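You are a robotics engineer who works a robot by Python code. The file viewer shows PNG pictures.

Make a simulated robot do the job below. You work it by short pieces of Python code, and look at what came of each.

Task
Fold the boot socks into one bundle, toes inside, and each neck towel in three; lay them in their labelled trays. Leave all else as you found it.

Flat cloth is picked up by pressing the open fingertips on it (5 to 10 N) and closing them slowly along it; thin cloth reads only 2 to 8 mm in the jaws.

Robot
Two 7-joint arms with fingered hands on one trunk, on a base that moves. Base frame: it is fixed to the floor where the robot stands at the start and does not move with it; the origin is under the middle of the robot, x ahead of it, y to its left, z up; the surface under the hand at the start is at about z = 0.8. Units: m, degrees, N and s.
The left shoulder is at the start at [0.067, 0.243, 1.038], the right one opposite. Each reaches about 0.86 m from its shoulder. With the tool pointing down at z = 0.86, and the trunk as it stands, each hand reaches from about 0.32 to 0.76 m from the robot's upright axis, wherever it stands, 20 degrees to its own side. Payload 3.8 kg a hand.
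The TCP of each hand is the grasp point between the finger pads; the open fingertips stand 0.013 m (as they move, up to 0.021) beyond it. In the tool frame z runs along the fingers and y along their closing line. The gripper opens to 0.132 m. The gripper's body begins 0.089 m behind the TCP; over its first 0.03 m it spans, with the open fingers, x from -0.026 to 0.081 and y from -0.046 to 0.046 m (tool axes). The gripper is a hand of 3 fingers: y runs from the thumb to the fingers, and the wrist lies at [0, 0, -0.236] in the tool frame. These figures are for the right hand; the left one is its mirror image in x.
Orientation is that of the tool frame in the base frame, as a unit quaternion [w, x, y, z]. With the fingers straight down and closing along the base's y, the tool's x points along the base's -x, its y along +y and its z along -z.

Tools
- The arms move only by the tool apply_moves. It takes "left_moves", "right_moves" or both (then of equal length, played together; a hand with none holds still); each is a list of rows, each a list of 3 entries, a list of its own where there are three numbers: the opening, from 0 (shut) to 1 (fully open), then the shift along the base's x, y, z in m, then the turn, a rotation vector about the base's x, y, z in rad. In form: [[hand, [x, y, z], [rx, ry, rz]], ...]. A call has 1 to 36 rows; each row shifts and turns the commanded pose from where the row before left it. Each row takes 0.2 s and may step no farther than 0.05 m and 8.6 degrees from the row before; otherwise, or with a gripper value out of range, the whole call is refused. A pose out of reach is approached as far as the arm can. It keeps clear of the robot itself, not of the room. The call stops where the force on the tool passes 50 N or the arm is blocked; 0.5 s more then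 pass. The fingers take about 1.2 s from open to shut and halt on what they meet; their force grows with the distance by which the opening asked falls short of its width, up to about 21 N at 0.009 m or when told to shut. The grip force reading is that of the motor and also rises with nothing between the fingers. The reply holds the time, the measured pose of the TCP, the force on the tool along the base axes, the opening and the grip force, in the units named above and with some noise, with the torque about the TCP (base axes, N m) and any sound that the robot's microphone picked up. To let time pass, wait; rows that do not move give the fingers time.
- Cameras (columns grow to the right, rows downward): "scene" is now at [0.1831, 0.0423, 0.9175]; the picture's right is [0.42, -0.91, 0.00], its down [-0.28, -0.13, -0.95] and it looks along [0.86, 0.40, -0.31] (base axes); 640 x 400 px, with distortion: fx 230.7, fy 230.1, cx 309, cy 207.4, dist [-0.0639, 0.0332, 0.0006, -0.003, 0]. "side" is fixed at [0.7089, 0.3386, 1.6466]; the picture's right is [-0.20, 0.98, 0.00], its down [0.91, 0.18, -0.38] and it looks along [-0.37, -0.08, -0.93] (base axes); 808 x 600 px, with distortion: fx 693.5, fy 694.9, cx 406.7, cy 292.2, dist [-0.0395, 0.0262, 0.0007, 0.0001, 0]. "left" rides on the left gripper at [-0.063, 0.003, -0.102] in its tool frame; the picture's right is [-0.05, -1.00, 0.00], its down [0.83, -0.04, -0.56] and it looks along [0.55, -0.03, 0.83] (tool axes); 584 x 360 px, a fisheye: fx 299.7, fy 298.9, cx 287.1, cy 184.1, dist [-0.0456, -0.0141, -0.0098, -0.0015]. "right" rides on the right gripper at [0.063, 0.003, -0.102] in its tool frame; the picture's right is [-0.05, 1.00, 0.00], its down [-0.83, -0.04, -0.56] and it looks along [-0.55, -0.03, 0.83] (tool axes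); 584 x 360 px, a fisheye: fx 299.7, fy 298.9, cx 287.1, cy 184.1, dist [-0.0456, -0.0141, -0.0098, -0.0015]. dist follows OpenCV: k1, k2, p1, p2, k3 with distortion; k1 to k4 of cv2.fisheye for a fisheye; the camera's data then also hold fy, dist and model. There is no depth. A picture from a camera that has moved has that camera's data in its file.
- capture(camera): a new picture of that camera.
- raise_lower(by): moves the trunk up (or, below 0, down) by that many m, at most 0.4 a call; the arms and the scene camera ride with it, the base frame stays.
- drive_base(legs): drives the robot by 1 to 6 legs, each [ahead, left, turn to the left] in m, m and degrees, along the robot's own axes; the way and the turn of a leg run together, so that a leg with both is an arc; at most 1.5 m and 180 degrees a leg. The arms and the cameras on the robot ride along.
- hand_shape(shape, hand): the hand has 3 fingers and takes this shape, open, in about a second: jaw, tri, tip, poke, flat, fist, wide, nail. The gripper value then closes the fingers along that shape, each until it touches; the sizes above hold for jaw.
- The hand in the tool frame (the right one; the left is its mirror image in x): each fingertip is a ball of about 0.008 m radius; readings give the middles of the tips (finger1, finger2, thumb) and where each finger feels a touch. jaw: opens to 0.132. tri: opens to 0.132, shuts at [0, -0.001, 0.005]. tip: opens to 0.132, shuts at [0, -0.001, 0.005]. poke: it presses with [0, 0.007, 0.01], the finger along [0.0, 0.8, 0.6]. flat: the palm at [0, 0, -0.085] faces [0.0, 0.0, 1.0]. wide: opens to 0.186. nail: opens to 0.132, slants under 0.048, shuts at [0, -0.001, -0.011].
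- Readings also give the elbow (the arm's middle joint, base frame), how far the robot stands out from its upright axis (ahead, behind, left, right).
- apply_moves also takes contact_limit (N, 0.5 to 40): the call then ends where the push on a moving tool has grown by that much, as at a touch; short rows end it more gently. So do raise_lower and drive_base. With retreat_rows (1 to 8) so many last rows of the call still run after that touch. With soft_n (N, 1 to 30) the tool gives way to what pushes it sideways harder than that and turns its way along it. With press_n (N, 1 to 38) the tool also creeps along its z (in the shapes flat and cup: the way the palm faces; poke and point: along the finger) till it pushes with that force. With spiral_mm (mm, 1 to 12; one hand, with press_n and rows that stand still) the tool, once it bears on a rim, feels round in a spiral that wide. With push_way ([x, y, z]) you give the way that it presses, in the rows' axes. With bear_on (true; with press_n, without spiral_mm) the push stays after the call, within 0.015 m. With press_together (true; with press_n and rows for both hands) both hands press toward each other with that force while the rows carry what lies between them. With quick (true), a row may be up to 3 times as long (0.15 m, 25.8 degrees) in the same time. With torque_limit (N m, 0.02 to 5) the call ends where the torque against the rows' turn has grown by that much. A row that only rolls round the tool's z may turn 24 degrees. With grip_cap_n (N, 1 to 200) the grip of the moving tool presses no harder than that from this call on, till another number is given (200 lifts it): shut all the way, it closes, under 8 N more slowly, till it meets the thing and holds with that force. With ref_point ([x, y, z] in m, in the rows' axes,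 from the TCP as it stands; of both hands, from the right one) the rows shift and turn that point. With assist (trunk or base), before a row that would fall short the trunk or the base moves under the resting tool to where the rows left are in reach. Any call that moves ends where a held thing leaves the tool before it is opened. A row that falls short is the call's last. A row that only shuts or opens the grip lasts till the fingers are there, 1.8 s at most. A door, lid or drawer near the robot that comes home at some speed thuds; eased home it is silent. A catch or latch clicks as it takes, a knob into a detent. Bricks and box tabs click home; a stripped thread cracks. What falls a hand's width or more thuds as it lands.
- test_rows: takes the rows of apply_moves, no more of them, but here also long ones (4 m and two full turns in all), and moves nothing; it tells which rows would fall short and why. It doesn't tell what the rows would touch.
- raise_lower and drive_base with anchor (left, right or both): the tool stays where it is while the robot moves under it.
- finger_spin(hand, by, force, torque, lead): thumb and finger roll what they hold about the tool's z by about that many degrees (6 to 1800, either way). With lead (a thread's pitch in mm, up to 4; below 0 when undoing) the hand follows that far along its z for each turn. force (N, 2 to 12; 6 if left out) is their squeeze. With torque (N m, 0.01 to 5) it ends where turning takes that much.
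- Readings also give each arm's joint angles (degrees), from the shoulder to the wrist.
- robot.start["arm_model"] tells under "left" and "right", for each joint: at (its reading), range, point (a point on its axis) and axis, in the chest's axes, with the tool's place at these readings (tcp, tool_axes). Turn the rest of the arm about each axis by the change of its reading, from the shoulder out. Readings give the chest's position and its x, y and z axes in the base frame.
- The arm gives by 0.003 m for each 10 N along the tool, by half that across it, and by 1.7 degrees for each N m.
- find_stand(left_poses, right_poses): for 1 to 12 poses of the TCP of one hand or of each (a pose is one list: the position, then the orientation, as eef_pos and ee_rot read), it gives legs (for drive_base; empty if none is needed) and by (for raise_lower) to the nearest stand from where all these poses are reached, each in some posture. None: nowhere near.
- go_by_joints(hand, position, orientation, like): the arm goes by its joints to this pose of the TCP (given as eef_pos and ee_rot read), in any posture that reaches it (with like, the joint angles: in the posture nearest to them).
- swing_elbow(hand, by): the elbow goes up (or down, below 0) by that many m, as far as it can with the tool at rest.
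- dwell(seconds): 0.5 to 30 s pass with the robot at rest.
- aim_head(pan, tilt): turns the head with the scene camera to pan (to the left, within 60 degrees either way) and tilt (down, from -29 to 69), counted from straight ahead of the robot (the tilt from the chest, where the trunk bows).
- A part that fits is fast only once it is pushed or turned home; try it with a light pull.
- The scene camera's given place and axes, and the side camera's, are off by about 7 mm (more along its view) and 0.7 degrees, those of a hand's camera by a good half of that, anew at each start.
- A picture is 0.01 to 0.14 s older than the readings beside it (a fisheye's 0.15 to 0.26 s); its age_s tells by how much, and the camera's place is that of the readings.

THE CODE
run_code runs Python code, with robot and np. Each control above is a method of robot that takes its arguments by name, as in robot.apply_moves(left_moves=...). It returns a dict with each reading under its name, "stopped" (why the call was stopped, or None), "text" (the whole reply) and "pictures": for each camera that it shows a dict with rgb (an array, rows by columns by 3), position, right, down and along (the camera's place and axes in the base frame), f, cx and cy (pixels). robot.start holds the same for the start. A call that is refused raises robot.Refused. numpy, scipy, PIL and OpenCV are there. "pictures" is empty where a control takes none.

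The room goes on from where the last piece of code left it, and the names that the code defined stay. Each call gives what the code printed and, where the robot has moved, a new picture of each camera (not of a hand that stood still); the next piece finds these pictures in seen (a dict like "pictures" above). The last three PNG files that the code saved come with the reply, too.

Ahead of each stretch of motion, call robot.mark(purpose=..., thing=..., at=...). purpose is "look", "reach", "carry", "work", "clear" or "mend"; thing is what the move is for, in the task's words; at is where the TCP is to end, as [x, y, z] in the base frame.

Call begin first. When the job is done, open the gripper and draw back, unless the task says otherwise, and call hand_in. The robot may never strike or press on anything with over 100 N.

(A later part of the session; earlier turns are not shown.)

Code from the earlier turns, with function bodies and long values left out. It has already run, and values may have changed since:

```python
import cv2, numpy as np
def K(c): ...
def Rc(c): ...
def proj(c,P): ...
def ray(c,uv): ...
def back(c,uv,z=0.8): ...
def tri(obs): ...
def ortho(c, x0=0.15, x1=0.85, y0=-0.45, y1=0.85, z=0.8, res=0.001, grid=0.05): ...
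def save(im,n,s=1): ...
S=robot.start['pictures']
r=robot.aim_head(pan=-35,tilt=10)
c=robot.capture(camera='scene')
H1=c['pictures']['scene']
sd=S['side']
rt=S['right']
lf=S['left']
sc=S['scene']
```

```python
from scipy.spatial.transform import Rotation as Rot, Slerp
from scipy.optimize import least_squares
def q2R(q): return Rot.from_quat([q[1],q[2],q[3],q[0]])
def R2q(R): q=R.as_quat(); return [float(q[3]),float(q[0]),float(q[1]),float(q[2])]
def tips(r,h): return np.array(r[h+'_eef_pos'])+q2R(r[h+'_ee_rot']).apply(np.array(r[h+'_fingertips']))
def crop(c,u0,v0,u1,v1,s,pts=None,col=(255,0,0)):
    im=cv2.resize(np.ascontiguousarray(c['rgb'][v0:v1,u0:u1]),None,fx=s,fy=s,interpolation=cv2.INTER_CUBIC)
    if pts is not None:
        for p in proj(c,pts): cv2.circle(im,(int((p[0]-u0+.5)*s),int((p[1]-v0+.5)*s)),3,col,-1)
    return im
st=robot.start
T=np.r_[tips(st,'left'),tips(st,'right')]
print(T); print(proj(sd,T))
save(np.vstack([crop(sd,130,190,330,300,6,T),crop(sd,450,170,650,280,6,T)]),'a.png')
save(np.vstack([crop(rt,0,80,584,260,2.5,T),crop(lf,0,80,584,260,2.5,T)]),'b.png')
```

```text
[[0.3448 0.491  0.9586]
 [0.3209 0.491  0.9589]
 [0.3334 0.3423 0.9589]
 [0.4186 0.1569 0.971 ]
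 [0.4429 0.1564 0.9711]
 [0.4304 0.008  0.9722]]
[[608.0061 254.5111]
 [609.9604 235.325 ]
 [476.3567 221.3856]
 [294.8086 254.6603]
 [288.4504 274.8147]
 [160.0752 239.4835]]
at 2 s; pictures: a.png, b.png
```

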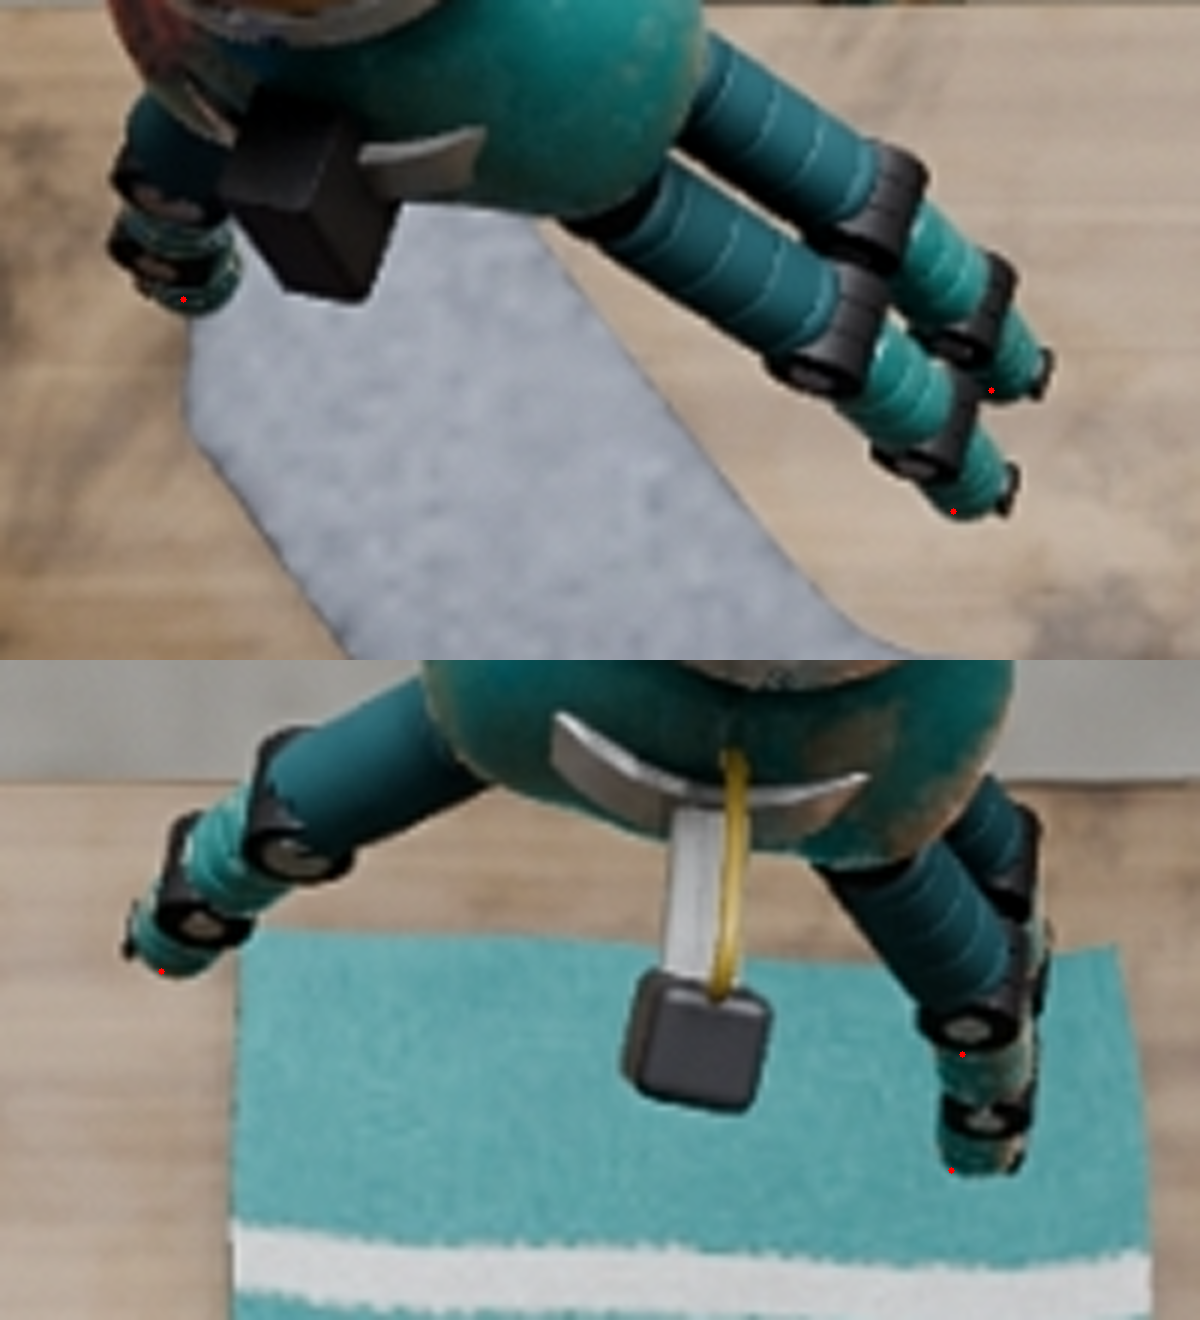

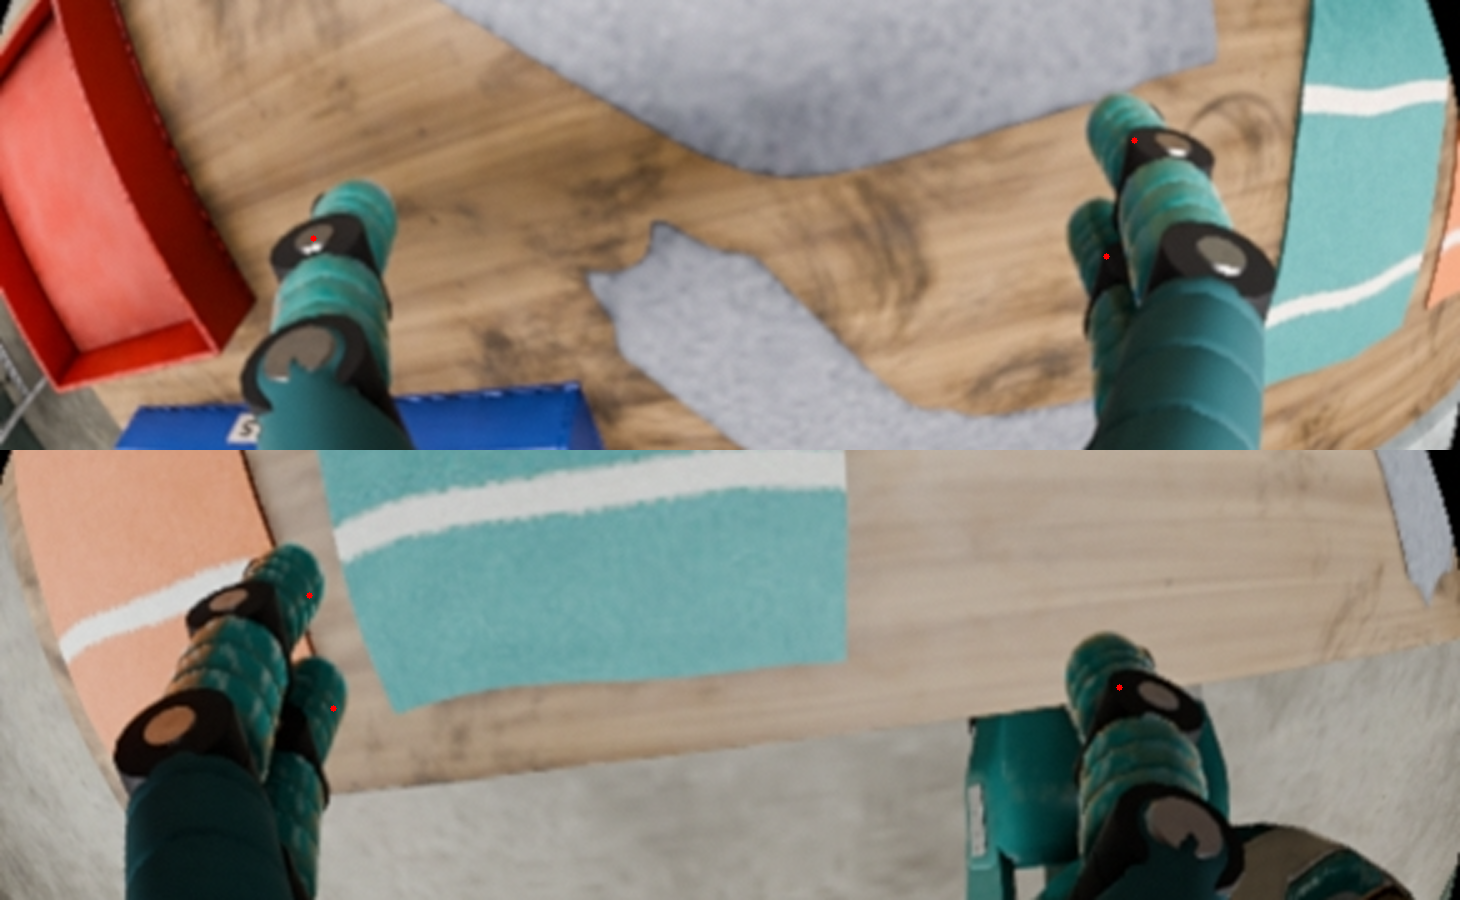

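```python
CAL={k:np.zeros(6) for k in ('side','scene','left','right')}
def cal(c,name,p=None):
    p=CAL[name] if p is None else p
    R=Rc(c); d=dict(c)
    d['position']=np.asarray(c['position'])+p[:3]@R
    R2=Rot.from_rotvec(p[3:]).as_matrix()@R
    d['right'],d['down'],d['along']=R2
    return d
def cp(x,y,u0,v0,s): return np.array([x/s-.5+u0,y/s-.5+v0])
def h2(x,y,s): return np.array([x/s-.5,y/s-.5])
KNOWN=[('side',sd,cp(195,272,130,190,6),T[5]),('side',sd,cp(1012,362,130,190,6),T[3]),('side',sd,cp(975,480,130,190,6),T[4]),
('side',sd,cp(175,275,450,170,6),T[2]),('side',sd,cp(980,475,450,170,6),T[0]),
('right',rt,cp(355,222,0,80,2.5),T[5]),('right',rt,cp(1122,130,0,80,2.5),T[3]),('right',rt,cp(1100,232,0,80,2.5),T[4]),
('left',lf,cp(290,130,0,80,2.5),T[0]),('left',lf,cp(315,240,0,80,2.5),T[1]),('left',lf,cp(1106,223,0,80,2.5),T[2]),
('scene',sc,h2(947,105,2),T[5]),('scene',sc,h2(609,143,2),T[3]),('scene',sc,h2(212,168,2),T[2]),('scene',sc,h2(45,180,2),T[1]),('scene',sc,h2(103,188,2),T[0])]
# shared points: (height above table, observations)
SH=[(0.003,[('side',sd,h2(844,595,2)),('right',rt,h2(1198,103,2.5)),('left',lf,[425,42]),('scene',sc,h2(407,433,2))]),
(0.003,[('side',sd,h2(857,715,2)),('right',rt,h2(1216,260,2.5)),('scene',sc,h2(456,403,2))]),
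(0.003,[('side',sd,h2(416,750,2)),('right',rt,h2(657,423,2.5)),('scene',sc,h2(812,415,2))]),
(0.003,[('side',sd,h2(346,782,2)),('right',rt,h2(586,473,2.5)),('scene',sc,h2(863,409,2)),('scene',H1,h2(200,526,2))]),
(0.003,[('side',sd,h2(984,432,2)),('left',lf,cp(846,211,0,80,2.5)),('scene',sc,h2(52,512,2))]),
(0.003,[('side',sd,h2(1273,436,2)),('left',lf,cp(396,263,0,80,2.5))]),
(0.003,[('side',sd,h2(978,539,2)),('left',lf,[338,87]),('right',rt,h2(1300,32,2.5)),('scene',sc,h2(240,444,2))]),
(0.003,[('side',sd,h2(1283,549,2)),('left',lf,cp(340,95,0,80,2.5))]),
(0.003,[('side',sd,h2(968,756,2)),('right',rt,h2(1304,297,2.5)),('scene',sc,h2(400,388,2))]),
(0.003,[('side',sd,h2(1296,772,2)),('right',rt,h2(1446,290,2.5))]),
(0.003,[('side',sd,h2(977,1010,2)),('right',rt,h2(1267,516,2.5))]),
(0.003,[('right',rt,h2(314,68,2.5)),('scene',H1,h2(420,649,2))]),
(0.003,[('left',lf,cp(1428,153,0,80,2.5)),('scene',H1,h2(345,749,2)),('scene',sc,h2(1241,727,2))]),
(0.0,[('side',sd,h2(117,413,2)),('right',rt,h2(105,153,2.5)),('scene',H1,h2(706,552,2))]),
(0.0,[('side',sd,h2(45,731,2)),('right',rt,h2(256,497,2.5)),('scene',H1,h2(491,473,2)),('scene',sc,h2(1236,449,2))]),
(0.0,[('side',sd,h2(286,888,2)),('right',rt,h2(580,583,2.5)),('scene',H1,h2(241,493,2)),('scene',sc,h2(878,393,2))]),
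(None,[('side',sd,h2(82,379,2)),('right',rt,h2(50,184,2.5)),('scene',H1,h2(712,471,2))]),
(None,[('side',sd,h2(253,872,2)),('right',rt,h2(569,648,2.5)),('scene',H1,h2(238,434,2)),('scene',sc,h2(892,339,2))])]
names=['side','scene','left','right']
def solve_cal(ztab=None):
    P0=np.array([tri([(c,u) for n,c,u in o]) for h,o in SH])
    def res(x):
        p={n:x[6*i:6*i+6] for i,n in enumerate(names)}; z=x[24]; P=x[25:].reshape(-1,3); o=[]
        for n in names:
            k=1 if n in('side','scene') else .6
            o+=list(p[n][:3]/(0.005*k))+list(p[n][3:]/(np.radians(.5)*k))
        o.append((z-0.8)/0.01 if ztab is None else (z-ztab)/0.0005)
        for n,c,u,X in KNOWN: o+=list((proj(cal(c,n,p[n]),X)[0]-u)/(1.5 if n in('side','scene') else 4))
        for (h,ob),X in zip(SH,P):
            if h is not None: o.append((X[2]-z-h)/0.001)
            for n,c,u in ob: o+=list((proj(cal(c,n,p[n]),X)[0]-u)/1.0)
        return np.array(o)
    s=least_squares(res,np.r_[np.zeros(24),0.8,P0.ravel()],loss='soft_l1',x_scale=0.01)
    for i,n in enumerate(names): CAL[n]=s.x[6*i:6*i+6]; print(n,CAL[n][:3]*1000,np.degrees(CAL[n][3:]))
    print('z',s.x[24],'rms',np.sqrt(np.mean(s.fun**2)),'max',np.abs(s.fun).max()); print(s.x[25:].reshape(-1,3))
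    return s
s=solve_cal()
ZT=s.x[24]
a=ortho(cal(sd,'side'),0.25,0.85,-0.15,0.45,ZT+.003,0.0008); b=ortho(cal(rt,'right'),0.25,0.85,-0.15,0.45,ZT+.003,0.0008)
save(np.hstack([a,b]),'a.png')
```

```text
side [-1.2056  2.1105  3.9468] [0.2567 0.132  0.0004]
scene [-2.8436  8.9698  3.337 ] [-0.0264 -0.3597 -0.4857]
left [2.4912 3.1026 1.2364] [ 0.1836 -0.2758 -0.3191]
right [-2.7427  2.4765 -9.5622] [ 0.4281  0.3099 -0.2868]
z 0.8010656147053965 rms 0.7637462385964361 max 4.025165207304781
[[ 0.3814  0.2888  0.8051]
 [ 0.4569  0.3126  0.8037]
 [ 0.5353  0.0466  0.8039]
 [ 0.5625  0.0101  0.8035]
 [ 0.2445  0.3578  0.8038]
 [ 0.2082  0.5543  0.8041]
 [ 0.3238  0.3676  0.8045]
 [ 0.2911  0.5669  0.8041]
 [ 0.4702  0.3855  0.8044]
 [ 0.4412  0.5859  0.8042]
 [ 0.6193  0.414   0.804 ]
 [ 0.3528 -0.0821  0.8029]
 [ 0.3168 -0.0542  0.8037]
 [ 0.3472 -0.2331  0.8015]
 [ 0.5698 -0.1909  0.8012]
 [ 0.633  -0.0055  0.8014]
 [ 0.3471 -0.235   0.8492]
 [ 0.6325 -0.0082  0.8494]]
at 2 s; pictures: a.png
```

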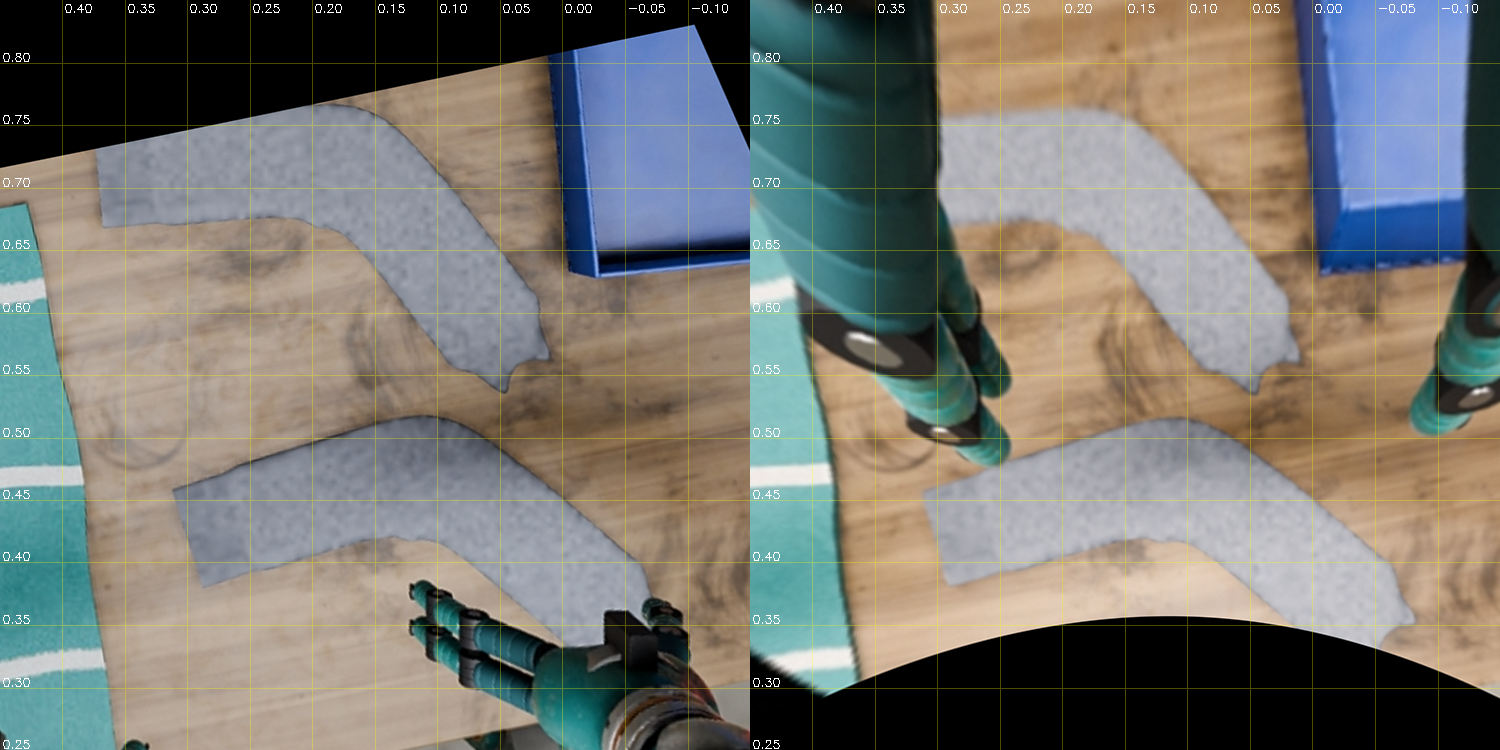

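```python
R0=q2R([0,0,1,0])
def ori(yaw,tilt=0,tdir=0):
    # yaw about z; fingers leaning by tilt (deg) toward heading tdir (deg)
    ax=np.array([np.sin(np.radians(tdir)),-np.cos(np.radians(tdir)),0])
    return Rot.from_rotvec(ax*np.radians(tilt))*Rot.from_euler('z',yaw,degrees=True)*R0
def u2(a): return np.array([np.cos(np.radians(a)),np.sin(np.radians(a)),0.])
LAST=dict(r)
GRIP={'left':1.0,'right':1.0}
def pose(h): return np.array(LAST[h+'_eef_pos'],float),q2R(LAST[h+'_ee_rot'])
def sample(h,wps,n,smooth=True,start=None):
    # wps: list of (t in 0..1, pos, rot, grip); gives n rows
    from scipy.interpolate import PchipInterpolator
    p0,r0=pose(h) if start is None else start
    ts=[0]+[w[0] for w in wps]; P=np.array([p0]+[w[1] for w in wps]); Rs=Rot.concatenate([r0]+[w[2] for w in wps]); G=[GRIP[h]]+[w[3] for w in wps]
    t=np.linspace(0,1,n+1)
    pp=PchipInterpolator(ts,P)(t) if smooth else np.array([np.interp(t,ts,P[:,i]) for i in range(3)]).T
    rr=Slerp(ts,Rs)(t); g=np.interp(t,ts,G)
    return [[float(g[i+1]),(pp[i+1]-pp[i]).tolist(),(rr[i+1]*rr[i].inv()).as_rotvec().tolist()] for i in range(n)]
def maxstep(rows): return max(np.linalg.norm(x[1]) for x in rows),np.degrees(max(np.linalg.norm(x[2]) for x in rows))
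def plan(L=None,R=None,step=0.04,ang=7.5,nmin=2,smooth=True):
    for n in range(nmin,80):
        o={}
        if L: o['left_moves']=sample('left',L,n,smooth)
        if R: o['right_moves']=sample('right',R,n,smooth)
        if all(maxstep(v)[0]<=step and maxstep(v)[1]<=ang for v in o.values()): return o
def show(r):
    print('t',r.get('time_s'),'stopped:',r['stopped'])
    for h in('left','right'):
        print(' ',h,r[h+'_eef_pos'],'F',r[h+'_force'],'w',r[h+'_grip_width'],'gf',r[h+'_finger_force'],'q',r[h+'_joint angles'])
def do(o,quiet=False,**k):
    global LAST
    r=robot.apply_moves(**o,**k); LAST=dict(r)
    for h in('left','right'):
        if h+'_moves' in o: GRIP[h]=o[h+'_moves'][-1][0]
    if not quiet: show(r)
    return r
def test(o):
    t=robot.test_rows(**o); print(len(list(o.values())[0]),'rows:',t['text']); return t
# arm model
AM=robot.start['arm_model']
def fk(h,q,chest=None):
    m=AM[h]; Rt=np.eye(3); t=np.zeros(3); pts=[]
    for i in range(7):
        p=np.array(m['point'][i]); a=np.array(m['axis'][i]); a/=np.linalg.norm(a)
        pts.append(Rt@p+t)
        Ri=Rot.from_rotvec(a*np.radians(q[i]-m['at'][i])).as_matrix()
        t=Rt@(p-Ri@p)+t; Rt=Rt@Ri
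    cpz,cax=chest if chest else (np.array(LAST['chest position']),np.array(LAST['chest axes']))
    return cpz+(Rt@np.array(m['tcp'])+t)@cax, cax.T@Rt@np.array(m['tool_axes']).T, cpz+np.array(pts)@cax
for h in('left','right'): print(fk(h,LAST[h+'_joint angles']))
toeB=np.array([0.549,0.028,0]); cufB=np.array([0.7075,0.371,0]); toeA=np.array([0.335,-0.068,0]); cufA=np.array([0.419,0.301,0])
Z=lambda z: np.array([0,0,z])
gR=toeB+0.035*u2(37.7); gL=cufB-0.028*u2(94)
dR=toeA+0.035*u2(49.7); dL=cufA-0.028*u2(106)
print(gR,gL,dR,dL)
test(plan(L=[(.3,gL+Z(.87),ori(4),.4),(.4,gL+Z(.81),ori(4),.4),(.55,gL+Z(.95),ori(4),0),(.8,dL+Z(.95),ori(16),0),(1,dL+Z(.82),ori(16),0)],
          R=[(.3,gR+Z(.87),ori(-52),.4),(.4,gR+Z(.81),ori(-52),.4),(.55,gR+Z(.95),ori(-52),0),(.8,dR+Z(.95),ori(-40),0),(1,dR+Z(.82),ori(-40),0)],step=0.1,ang=20))
```

```text
(array([0.3323, 0.4179, 0.9645]), array([[-1.    , -0.0006, -0.0022],
       [-0.0006,  1.    , -0.0004],
       [ 0.0022, -0.0004, -1.    ]]), array([[0.0636, 0.1746, 1.0403],
       [0.0659, 0.2436, 1.0392],
       [0.0713, 0.3401, 1.0425],
       [0.109 , 0.5633, 1.0658],
       [0.1905, 0.5334, 1.115 ],
       [0.3328, 0.418 , 1.2009],
       [0.3327, 0.4179, 1.1458]]))
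(array([0.431 , 0.084 , 0.9764]), array([[-1.    ,  0.0013,  0.0008],
       [ 0.0013,  1.    , -0.0003],
       [-0.0008, -0.0004, -1.    ]]), array([[ 0.0636, -0.1732,  1.0403],
       [ 0.0932, -0.233 ,  1.0578],
       [ 0.1896, -0.2269,  1.0622],
       [ 0.4123, -0.1858,  1.0852],
       [ 0.4383, -0.099 ,  1.1266],
       [ 0.4308,  0.0841,  1.2127],
       [ 0.4309,  0.0841,  1.1577]]))
[0.5767 0.0494 0.    ] [0.7095 0.3431 0.    ] [ 0.3576 -0.0413  0.    ] [0.4267 0.2741 0.    ]
22 rows: left hand would fall short: row 4, 5, 6, 7, 8, 9, 10, 11, 12, 13, 14, 15 (row 4: joint 2 at its end (1 is at the shoulder); short by 0.044 m and 0.0 degrees; another posture of the arm reaches the last pose; with assist the robot looks for a place from which the rows are in reach)
left fingertips at the last pose, as now bent (base frame): [[0.417, 0.348, 0.815], [0.394, 0.342, 0.815], [0.447, 0.202, 0.816]]
right fingertips at the last pose, as now bent (base frame): [[0.397, 0.023, 0.814], [0.415, 0.008, 0.814], [0.31, -0.098, 0.815]]
at 2 s; pictures: scene, side
```

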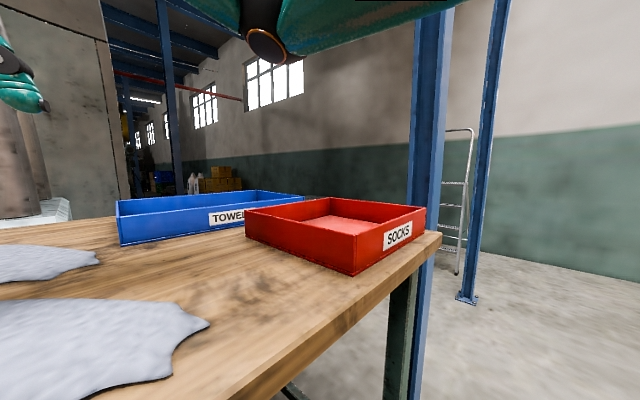

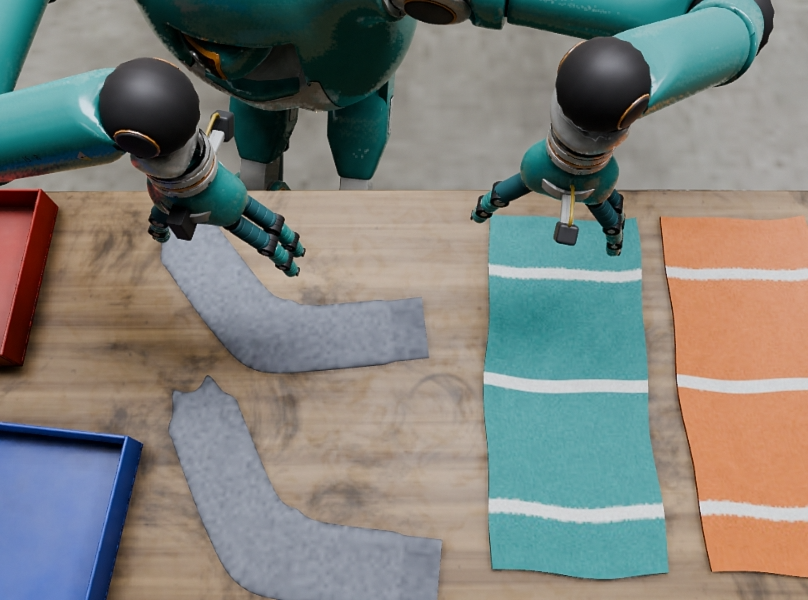

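```python
def P(p,z,R): return [float(p[0]),float(p[1]),float(z)]+R2q(R)
f=robot.find_stand(left_poses=[P(gL,.81,ori(4)),P(gL,.92,ori(4)),P(dL,.82,ori(16))],right_poses=[P(gR,.81,ori(-52)),P(gR,.92,ori(-52)),P(dR,.82,ori(-40))]); print(f['text'])
TH=np.degrees(np.arctan2(0.197,0.980)); eu=u2(TH); ev=u2(TH+90)
e=back(cal(sd,'side'),np.array([[200,380],[1600,382]])/2,.801); print(e, e@eu)
D0=float((e@eu).mean())
def W(u,v,z=0): return (u+D0)*eu+v*ev+Z(z)
def UV(p): p=np.asarray(p); return np.stack([p[...,:2]@eu[:2]-D0,p[...,:2]@ev[:2]],-1)
f=robot.find_stand(left_poses=[P(W(.47,.48),.81,ori(TH+90)),P(W(.2,.48),.83,ori(TH+90))],right_poses=[P(W(.47,.33),.81,ori(TH+90)),P(W(.2,.33),.83,ori(TH+90))]); print(f['text'])
f=robot.find_stand(left_poses=[P(W(.47,.48),.81,ori(TH+90)),P(W(.06,.48),.81,ori(TH+90))],right_poses=[P(W(.47,.33),.81,ori(TH+90)),P(W(.06,.33),.81,ori(TH+90))]); print(f['text'])
for z in (0,0.1,0.2,0.3):
    print(z,UV(back(cal(sc,'scene'),[[140,362],[100,398]],z)).tolist(),UV(back(cal(H1,'scene'),[[288,386],[308,399]],z)).tolist())
for z in (.8,.85,.9,.95): print(z,back(cal(sd,'side'),[[315,111],[265,100]],z)[:,:2].tolist())
save(np.vstack([crop(lf,350,150,584,360,4)[:, :900],crop(sd,200,30,425,200,4)]),'a.png')
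```

```text
legs: [[0.15, 0.225, 0.0], [0.0, 0.0, -15.0]]
by: 0.1
[[ 0.3101 -0.1849  0.801 ]
 [ 0.1168  0.779   0.801 ]] [0.2676 0.268 ]
legs: [[0.15, 0.375, 0.0], [0.0, 0.0, 15.0]]
by: 0.1
legs: None
by: None
0 [[0.44223574995549997, 0.8605852187335007], [0.3072566649566766, 0.8758848825549801]] [[0.5292663186092899, -0.6150180620793653], [0.4273457983809098, -0.6332216311809122]]
0.1 [[0.38469074985120966, 0.7667087437512204], [0.26457821157428185, 0.7803233082328036]] [[0.46053185184809164, -0.558065625343682], [0.36966216424472487, -0.5742954545656809]]
0.2 [[0.32714574974691923, 0.6728322687689401], [0.22189975819188723, 0.6847617339106271]] [[0.39179738508689366, -0.5011131886079988], [0.31197853010853993, -0.5153692779504493]]
0.3 [[0.2696007496426289, 0.5789557937866602], [0.17922130480949255, 0.5892001595884508]] [[0.32306291832569567, -0.44416075187231563], [0.2542948959723551, -0.4564431013352179]]
0.8 [[0.12144257979706863, 0.07867940089481706], [0.11665180560355681, 0.0007894012512073001]]
0.85 [[0.15636182598445458, 0.09404660402120599], [0.15185548964937456, 0.020781089648030437]]
0.9 [[0.19128107217184065, 0.10941380714759494], [0.1870591736951922, 0.04077277804485352]]
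0.95 [[0.2262003183592266, 0.12478101027398386], [0.2222628577410098, 0.0607644664416766]]
at 2 s; pictures: scene, side, a.png
```

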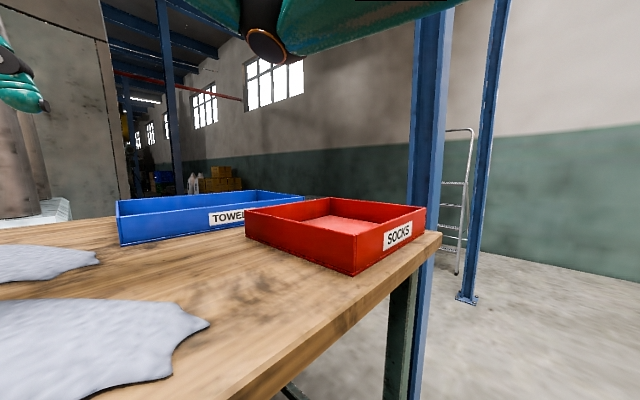

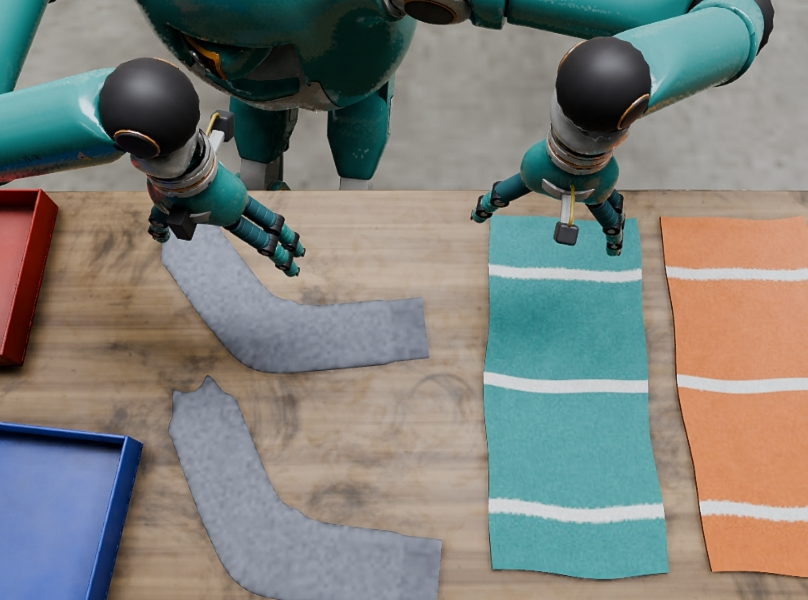

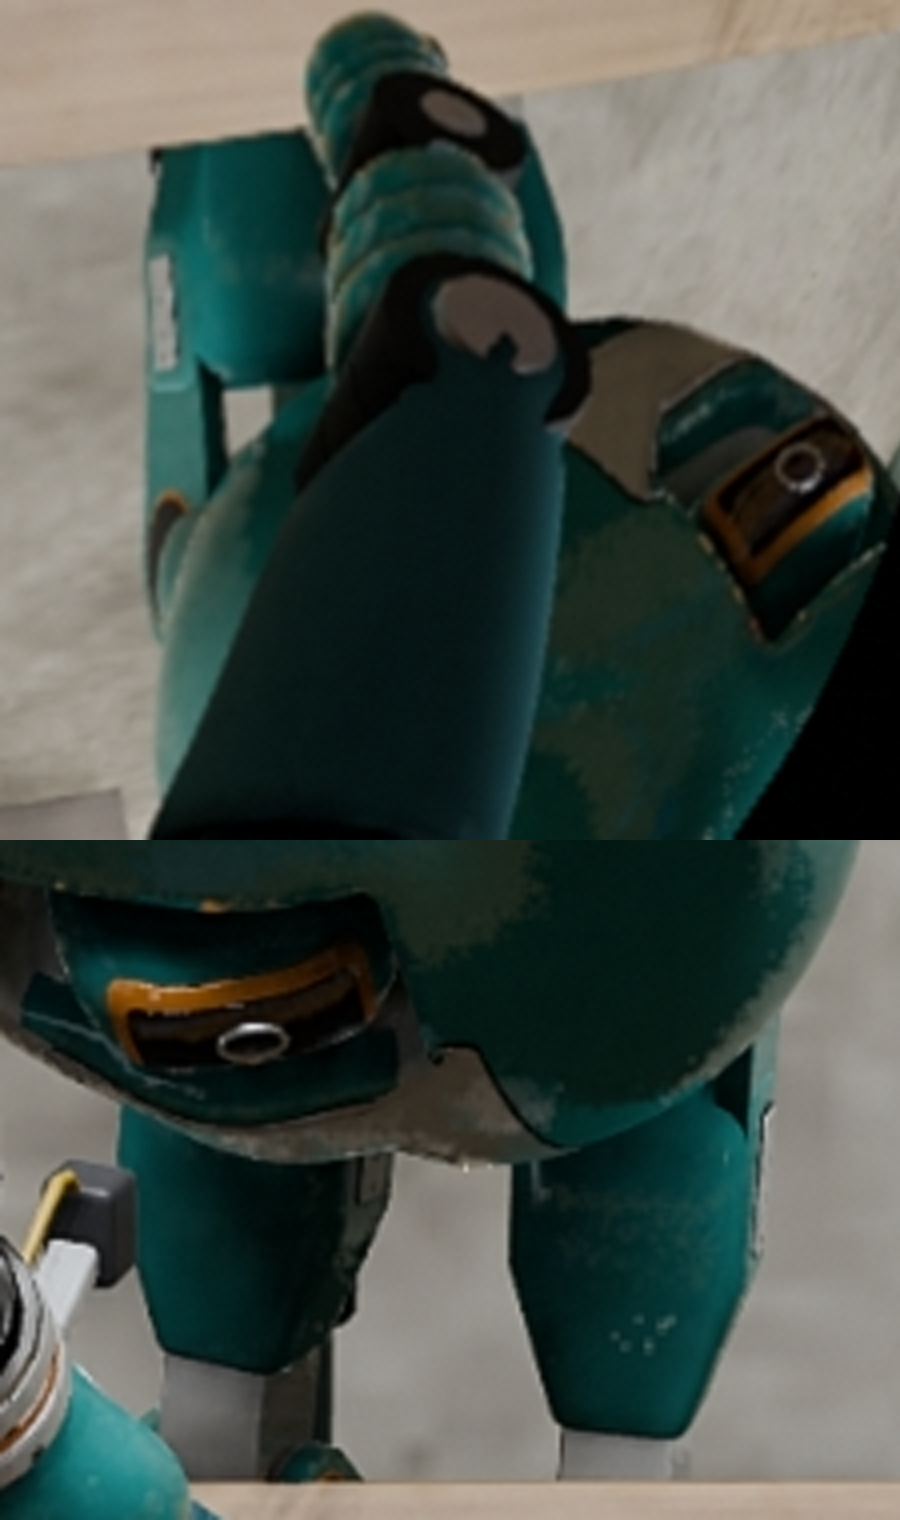

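```python
CH0=(np.array([0.0461,0.0007,1.05]),np.array(st['chest axes']))
def chest_at(x,y,hd,ch=CH0):
    Rz=Rot.from_euler('z',hd,degrees=True)
    return (Rz.apply(ch[0]-[0.003,-0.0007,0])+[x,y,0],Rz.apply(ch[1]))
def ik(h,p,R,q0,chest=None,w=0.002):
    lo,hi=np.array(AM[h]['range']).T; Rm=R.as_matrix()
    def f(q):
        a,b,_=fk(h,q,chest)
        return np.r_[(a-p)*1000,np.degrees(Rot.from_matrix(b@Rm.T).as_rotvec())*3,(q-q0)*w*10]
    s=least_squares(f,np.clip(q0,lo+.1,hi-.1),bounds=(lo,hi),max_nfev=60)
    return s.x,np.linalg.norm(s.fun[:3]),np.linalg.norm(s.fun[3:6])/3
qL=np.array([110,25,-40,50,-90,100,-50.]); qR=np.array(LAST['right_joint angles'])
for stand in [(0.003,0,0),(0.05,0.03,0),(0.04,0.08,0)]:
    ch=chest_at(*stand); print('stand',stand)
    for nm,h,p,R,q in [('gL','left',gL+Z(.81),ori(4),qL),('gLup','left',gL+Z(.93),ori(4),qL),('dL','left',dL+Z(.82),ori(16),qL),('dLup','left',dL+Z(.93),ori(16),qL),
        ('gR','right',gR+Z(.81),ori(-52),qR),('dR','right',dR+Z(.82),ori(-40),qR),('dRup','right',dR+Z(.92),ori(-40),qR)]:
        x,e1,e2=ik(h,p,R,q,ch); print('  ',nm,np.round(x),round(e1,1),round(e2,1),'elbow',fk(h,x,ch)[2][3])
```

```text
stand (0.003, 0, 0)
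   gL [ 112.   39.  -59.   11. -104.   90.  -90.] 1.0 0.5 elbow [0.4118 0.2925 1.05  ]
   gLup [ 123.   42.  -65.   11. -101.   99.  -90.] 4.3 1.9 elbow [0.4072 0.2902 1.114 ]
   dL [ 71.  79. -32. 124. -92.  99. -14.] 0.0 0.0 elbow [0.2554 0.5146 1.0089]
   dLup [ 87.  82. -31. 121. -77. 109. -12.] 0.0 0.0 elbow [0.271  0.5068 1.0613]
   gR [109.  22. -59.  63.  75. -99.  24.] 0.0 0.0 elbow [ 0.4116 -0.1972  1.0092]
   dR [  94.   40.  -53.  127.   83. -110.   52.] 0.0 0.0 elbow [ 0.3897 -0.3218  0.9574]
   dRup [ 109.   43.  -49.  124.  100. -111.   56.] 0.0 0.0 elbow [ 0.4062 -0.3147  1.045 ]
stand (0.05, 0.03, 0)
   gL [  98.   54.  -49.   56. -105.   98.  -66.] 0.0 0.0 elbow [0.4223 0.4197 1.0131]
   gLup [ 111.   55.  -49.   51. -104.  109.  -68.] 0.0 0.0 elbow [0.4313 0.4056 1.0759]
   dL [ 70.  78. -32. 135. -91. 101.  -3.] 0.0 0.0 elbow [0.3052 0.5418 1.0016]
   dLup [ 90.  83. -32. 131. -72. 107.  -1.] 0.0 0.0 elbow [0.318  0.5362 1.0718]
   gR [ 103.   29.  -57.   83.   75. -103.   33.] 0.0 0.0 elbow [ 0.4567 -0.2183  0.9881]
   dR [  91.   43.  -52.  139.   86. -110.   61.] 0.0 0.0 elbow [ 0.4289 -0.3139  0.9558]
   dRup [ 110.   49.  -48.  136.  107. -107.   64.] 0.0 0.0 elbow [ 0.4451 -0.3114  1.0621]
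stand (0.04, 0.08, 0)
   gL [ 101.   49.  -51.   53. -106.   98.  -62.] 0.0 0.0 elbow [0.4275 0.4375 1.0139]
   gLup [ 113.   49.  -50.   48. -104.  109.  -64.] 0.0 0.0 elbow [0.4348 0.4227 1.0787]
   dL [ 77.  66. -36. 132. -94. 107.   5.] 0.0 0.0 elbow [0.3427 0.5477 0.9698]
   dLup [ 96.  71. -37. 129. -74. 110.   8.] 0.0 0.0 elbow [0.3605 0.5436 1.055 ]
   gR [ 101.   36.  -55.   87.   76. -103.   30.] 0.0 0.0 elbow [ 0.4414 -0.2103  0.9856]
   dR [  87.   54.  -47.  142.   88. -108.   53.] 0.0 0.0 elbow [ 0.3916 -0.3241  0.965 ]
   dRup [ 105.   59.  -44.  139.  109. -107.   56.] 0.0 0.0 elbow [ 0.407  -0.3207  1.0616]
at 2 s; pictures: none, as the robot has not moved
```

```python
robot.mark(purpose="reach",thing="far boot sock",at=[float(gL[0]),float(gL[1]),0.82])
r=robot.drive_base(legs=[[0.04,0.03,0]]); LAST=dict(r); show(r); print(r['robot x, y, heading'],r['chest position'])
r=robot.aim_head(pan=15,tilt=15); LAST=dict(r)
q,e1,e2=ik('left',gL+Z(.90),ori(4),qL); print(q,e1,e2)
q0=np.array(LAST['left_joint angles'])
for t in np.linspace(0,1,6):
    a,b,pts=fk('left',q0+(q-q0)*t); print(a,b[:,2],pts[3])
```

```text
t 3.2 stopped: None
  left [0.3724, 0.4458, 0.9647] F [-0.6, -0.8, 0.7] w 0.132 gf 0.0 q [7.4, 93.2, 53.1, 121.0, -70.8, 115.2, -50.9]
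  right [0.47, 0.1125, 0.9753] F [-0.2, -1.4, -0.1] w 0.1319 gf 0.1 q [121.5, 22.6, -50.1, 87.7, 91.8, -115.2, 2.4]
[0.042, 0.0308, -0.1] [0.0861, 0.029, 1.0485]
[ 108.2704   54.2436  -49.5636   49.6782 -104.3906  106.0038  -68.5082] 0.0018443866005746425 0.0008358057414838425
[0.3727 0.4466 0.963 ] [-0.0022 -0.0004 -1.    ] [0.1494 0.592  1.0643]
[0.4383 0.4672 0.934 ] [ 0.0442 -0.2006 -0.9787] [0.1811 0.5873 1.0127]
[0.5111 0.458  0.893 ] [ 0.0363 -0.3285 -0.9438] [0.2394 0.5653 0.9771]
[0.5849 0.4186 0.8608] [-0.0134 -0.3495 -0.9368] [0.3115 0.5249 0.9709]
[0.6517 0.3709 0.857 ] [-0.0485 -0.2386 -0.9699] [0.3797 0.4686 1.0001]
[0.7095 0.3431 0.9   ] [ 0. -0. -1.] [0.426  0.4023 1.0614]
at 5 s; pictures: scene, right, left, side
```

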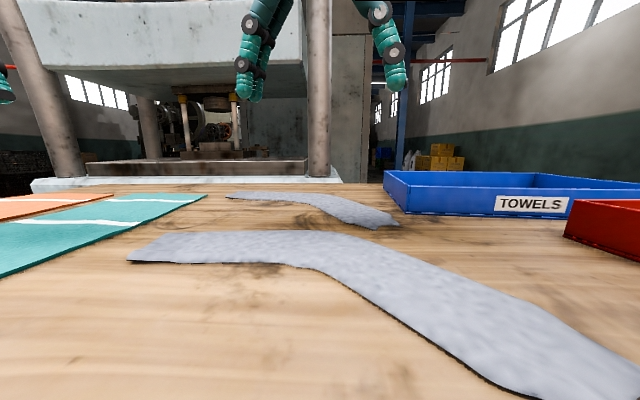

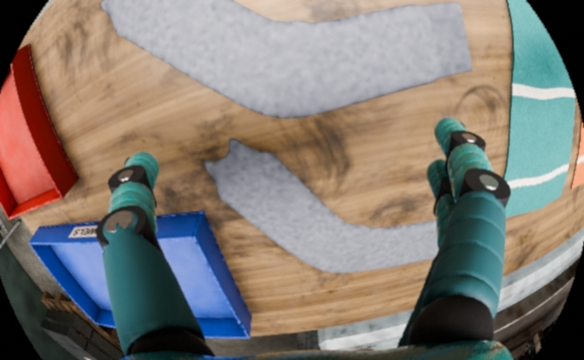

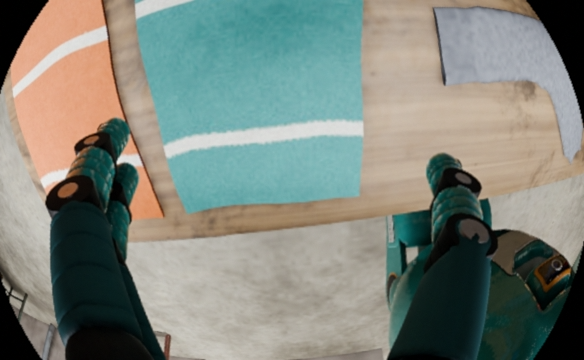

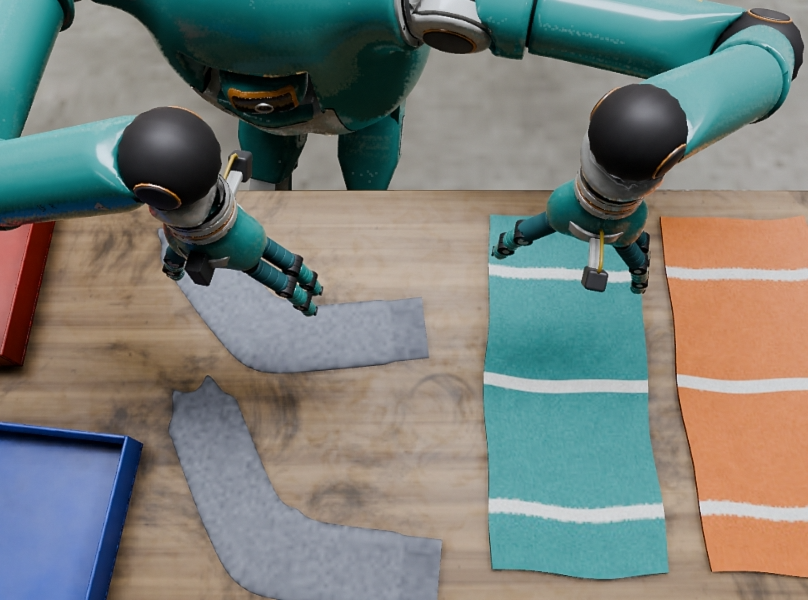

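```python
pL=gL+np.array([-0.02,0,0.93])
q,e1,e2=ik('left',pL,ori(4),qL); print(q)
r=robot.go_by_joints(hand='left',position=pL.tolist(),orientation=R2q(ori(4)),like=q.tolist()); LAST=dict(r); show(r)
o=plan(L=[(1,gL+Z(.85),ori(4),.38)],R=[(.7,gR+Z(.90),ori(-45),.45),(1,gR+Z(.85),ori(-52.3),.38)])
t=test(o)
if 'short' not in t['text']:
    r=do(o); print(r['left_fingertips'],r['right_fingertips'])
```

```text
[ 108.2974   57.758   -47.2055   56.9961 -102.6746  110.323   -64.5119]
t 8.8 stopped: None
  left [0.6902, 0.3433, 0.9302] F [-0.9, 0.0, -0.4] w 0.132 gf 0.1 q [108.5, 57.7, -47.4, 56.6, -102.6, 110.3, -64.6]
  right [0.4703, 0.113, 0.9752] F [0.0, 0.1, 1.0] w 0.1319 gf 0.2 q [121.4, 22.4, -49.7, 87.6, 91.6, -115.6, 2.4]
9 rows: every row is in reach
left fingertips at the last pose, as now bent (base frame): [[0.716, 0.418, 0.845], [0.692, 0.416, 0.845], [0.713, 0.268, 0.846]]
right fingertips at the last pose, as now bent (base frame): [[0.628, 0.104, 0.845], [0.643, 0.085, 0.845], [0.517, 0.004, 0.846]]
t 11.0 stopped: None
  left [0.7086, 0.3449, 0.8492] F [-0.4, 0.5, -0.6] w 0.0548 gf 1.8 q [103.4, 54.7, -51.9, 52.3, -102.7, 100.4, -67.5]
  right [0.577, 0.0502, 0.8511] F [-1.4, -0.4, 1.1] w 0.0487 gf 0.1 q [117.1, 34.0, -71.1, 80.0, 90.9, -94.0, 33.9]
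[[-0.0122, 0.0352, 0.0053], [0.0123, 0.0354, 0.005], [0.0001, -0.0372, 0.0049]] [[0.0116, 0.0307, 0.0055], [-0.0122, 0.0306, 0.0055], [0.0004, -0.0338, 0.004]]
at 11 s; pictures: scene, right, left, side
```

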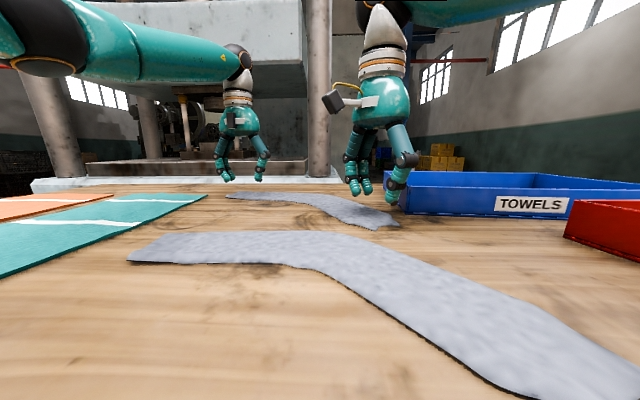

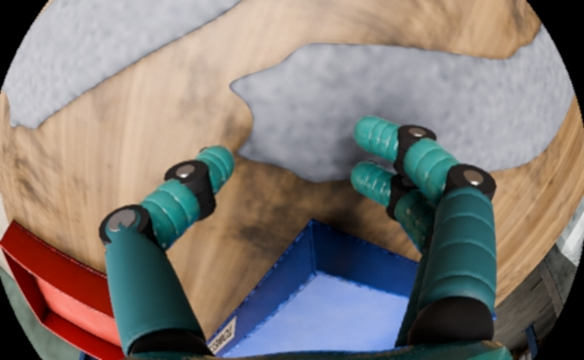

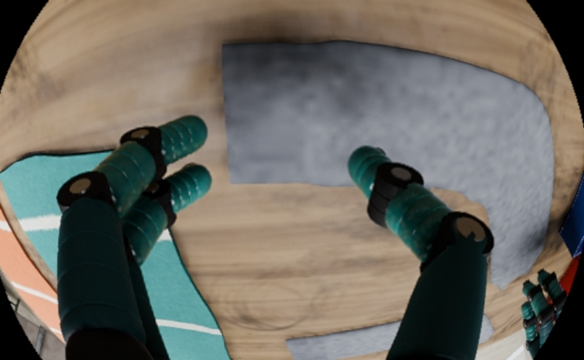

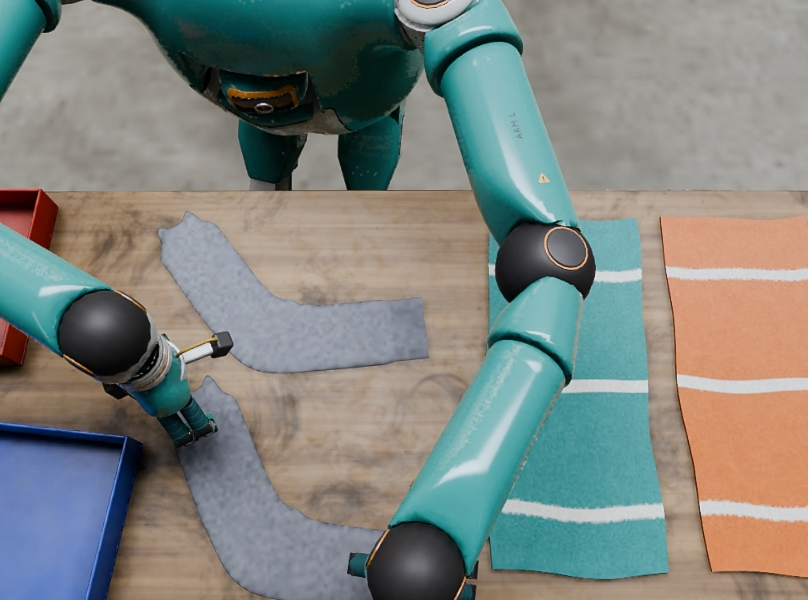

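```python
def cap(n): return cal(robot.capture(camera=n)['pictures'][n],n)
def view(c,ctr,half=0.1,z=0.804,res=0.0004,pts=None,grid=0.02):
    x0,x1,y0,y1=ctr[0]-half,ctr[0]+half,ctr[1]-half,ctr[1]+half
    im=ortho(c,x0,x1,y0,y1,z,res,grid)
    if pts is not None:
        for p in np.asarray(pts).reshape(-1,3): cv2.circle(im,(int((y1-p[1])/res),int((x1-p[0])/res)),int(0.008/res),(255,0,0),1)
    n=int(2*half/res); return cv2.resize(im,(n,n))
cl,cr,cs=cap('left'),cap('right'),cap('side')
save(np.hstack([view(cl,gL,pts=tips(LAST,'left')),view(cr,gR,pts=tips(LAST,'right'))]),'a.png')
SIDE_A=cs
save(ortho(cs,0.25,0.85,-0.15,0.45,.804,0.0008),'b.png')
```

```text
at 11 s; pictures: a.png, b.png
```

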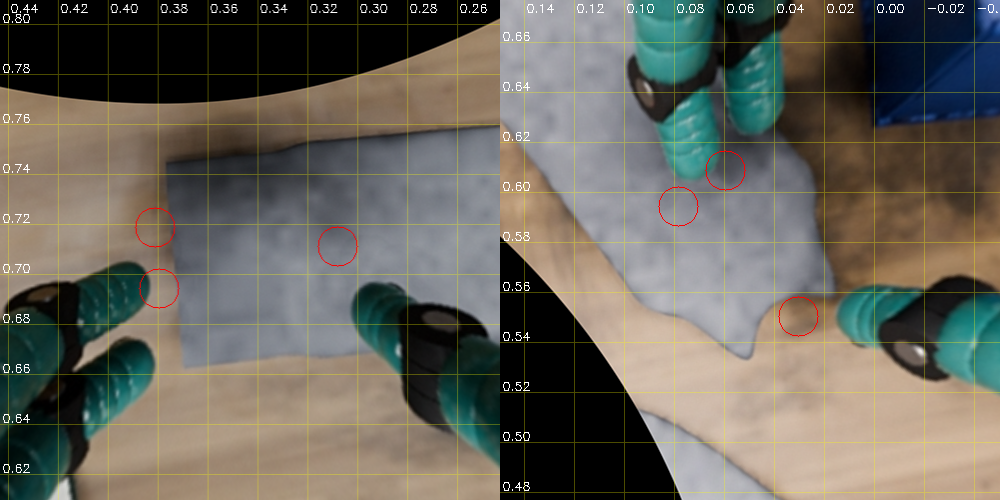

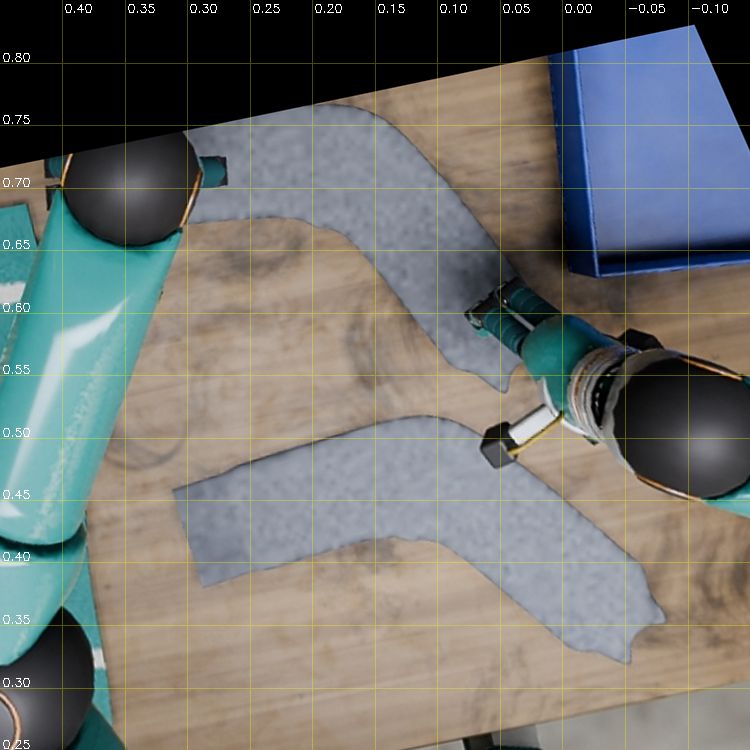

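```python
gR2=np.array([0.5895,0.063,0]); gL2=np.array([0.708,0.3335,0])
r=do(plan(L=[(1,gL2+Z(.823),ori(4),.38)],R=[(1,gR2+Z(.823),ori(-52.3),.38)],step=0.012))
def still(h,n,g=None): return [[GRIP[h] if g is None else g,[0,0,0],[0,0,0]] for _ in range(n)]
r=do(dict(left_moves=still('left',6),right_moves=still('right',6)),press_n=7)
print(r['text'])
```

```text
t 12.1 stopped: None
  left [0.708, 0.3311, 0.8231] F [0.5, -0.4, -1.0] w 0.0507 gf 0.1 q [101.0, 53.8, -52.3, 54.4, -103.2, 97.7, -64.9]
  right [0.5895, 0.0637, 0.823] F [0.5, 0.3, -0.3] w 0.0509 gf 0.0 q [115.5, 30.2, -72.4, 74.5, 88.5, -91.8, 31.4]
t 13.8 stopped: None
  left [0.7084, 0.3322, 0.8159] F [1.6, -0.8, 7.3] w 0.0491 gf 0.0 q [100.4, 53.4, -52.6, 54.1, -103.6, 96.8, -65.0]
  right [0.5886, 0.0631, 0.8159] F [1.2, 0.4, 8.1] w 0.0504 gf 0.1 q [114.7, 30.3, -72.5, 75.2, 87.6, -90.8, 31.8]
time_s: 13.8
left_eef_pos: [0.7084, 0.3322, 0.8159]
left_ee_rot: [0.004, -0.036, 0.999, 0.003]
left_force: [1.6, -0.8, 7.3]
left_mean force: [0.26, 0.36, 3.96]
left_torque: [0.09, -0.01, -0.02]
left_grip_width: 0.0491
left_finger_force: 0.0
left_shape: jaw
left_fingertips: [[-0.0125, 0.0331, 0.0048], [0.0119, 0.0336, 0.0054], [0.0002, -0.0343, 0.0038]]
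left_joint angles: [100.4, 53.4, -52.6, 54.1, -103.6, 96.8, -65.0]
left_elbow: [0.4207, 0.4115, 1.0197]
right_eef_pos: [0.5886, 0.0631, 0.8159]
right_ee_rot: [0.002, 0.44, 0.898, 0.004]
right_force: [1.2, 0.4, 8.1]
right_mean force: [0.62, -0.28, 4.22]
right_torque: [0.14, -0.18, -0.02]
right_grip_width: 0.0504
right_finger_force: 0.1
right_shape: jaw
right_fingertips: [[0.0115, 0.033, 0.0051], [-0.0124, 0.0325, 0.0049], [0.0004, -0.0338, 0.004]]
right_joint angles: [114.7, 30.3, -72.5, 75.2, 87.6, -90.8, 31.8]
right_elbow: [0.4577, -0.2034, 1.0439]
left joints allow a turn about the tool's z of: [100.0, -240.0]
right joints allow a turn about the tool's z of: [140.0, -200.0]
trunk travel left (down, up): [-0.35, 0.132]
robot x, y, heading: [0.0422, 0.0309, -0.1]
stands out: [0.756, 0.28, 0.45, 0.314]
chest position: [0.0843, 0.0298, 1.0496]
chest axes: [[0.8748, 0.0002, -0.4845], [0.0, 1.0, 0.0004], [0.4845, -0.0004, 0.8748]]
head pan, tilt: [15.0, 15.1]
at 14 s; pictures: scene, right, left, side
```

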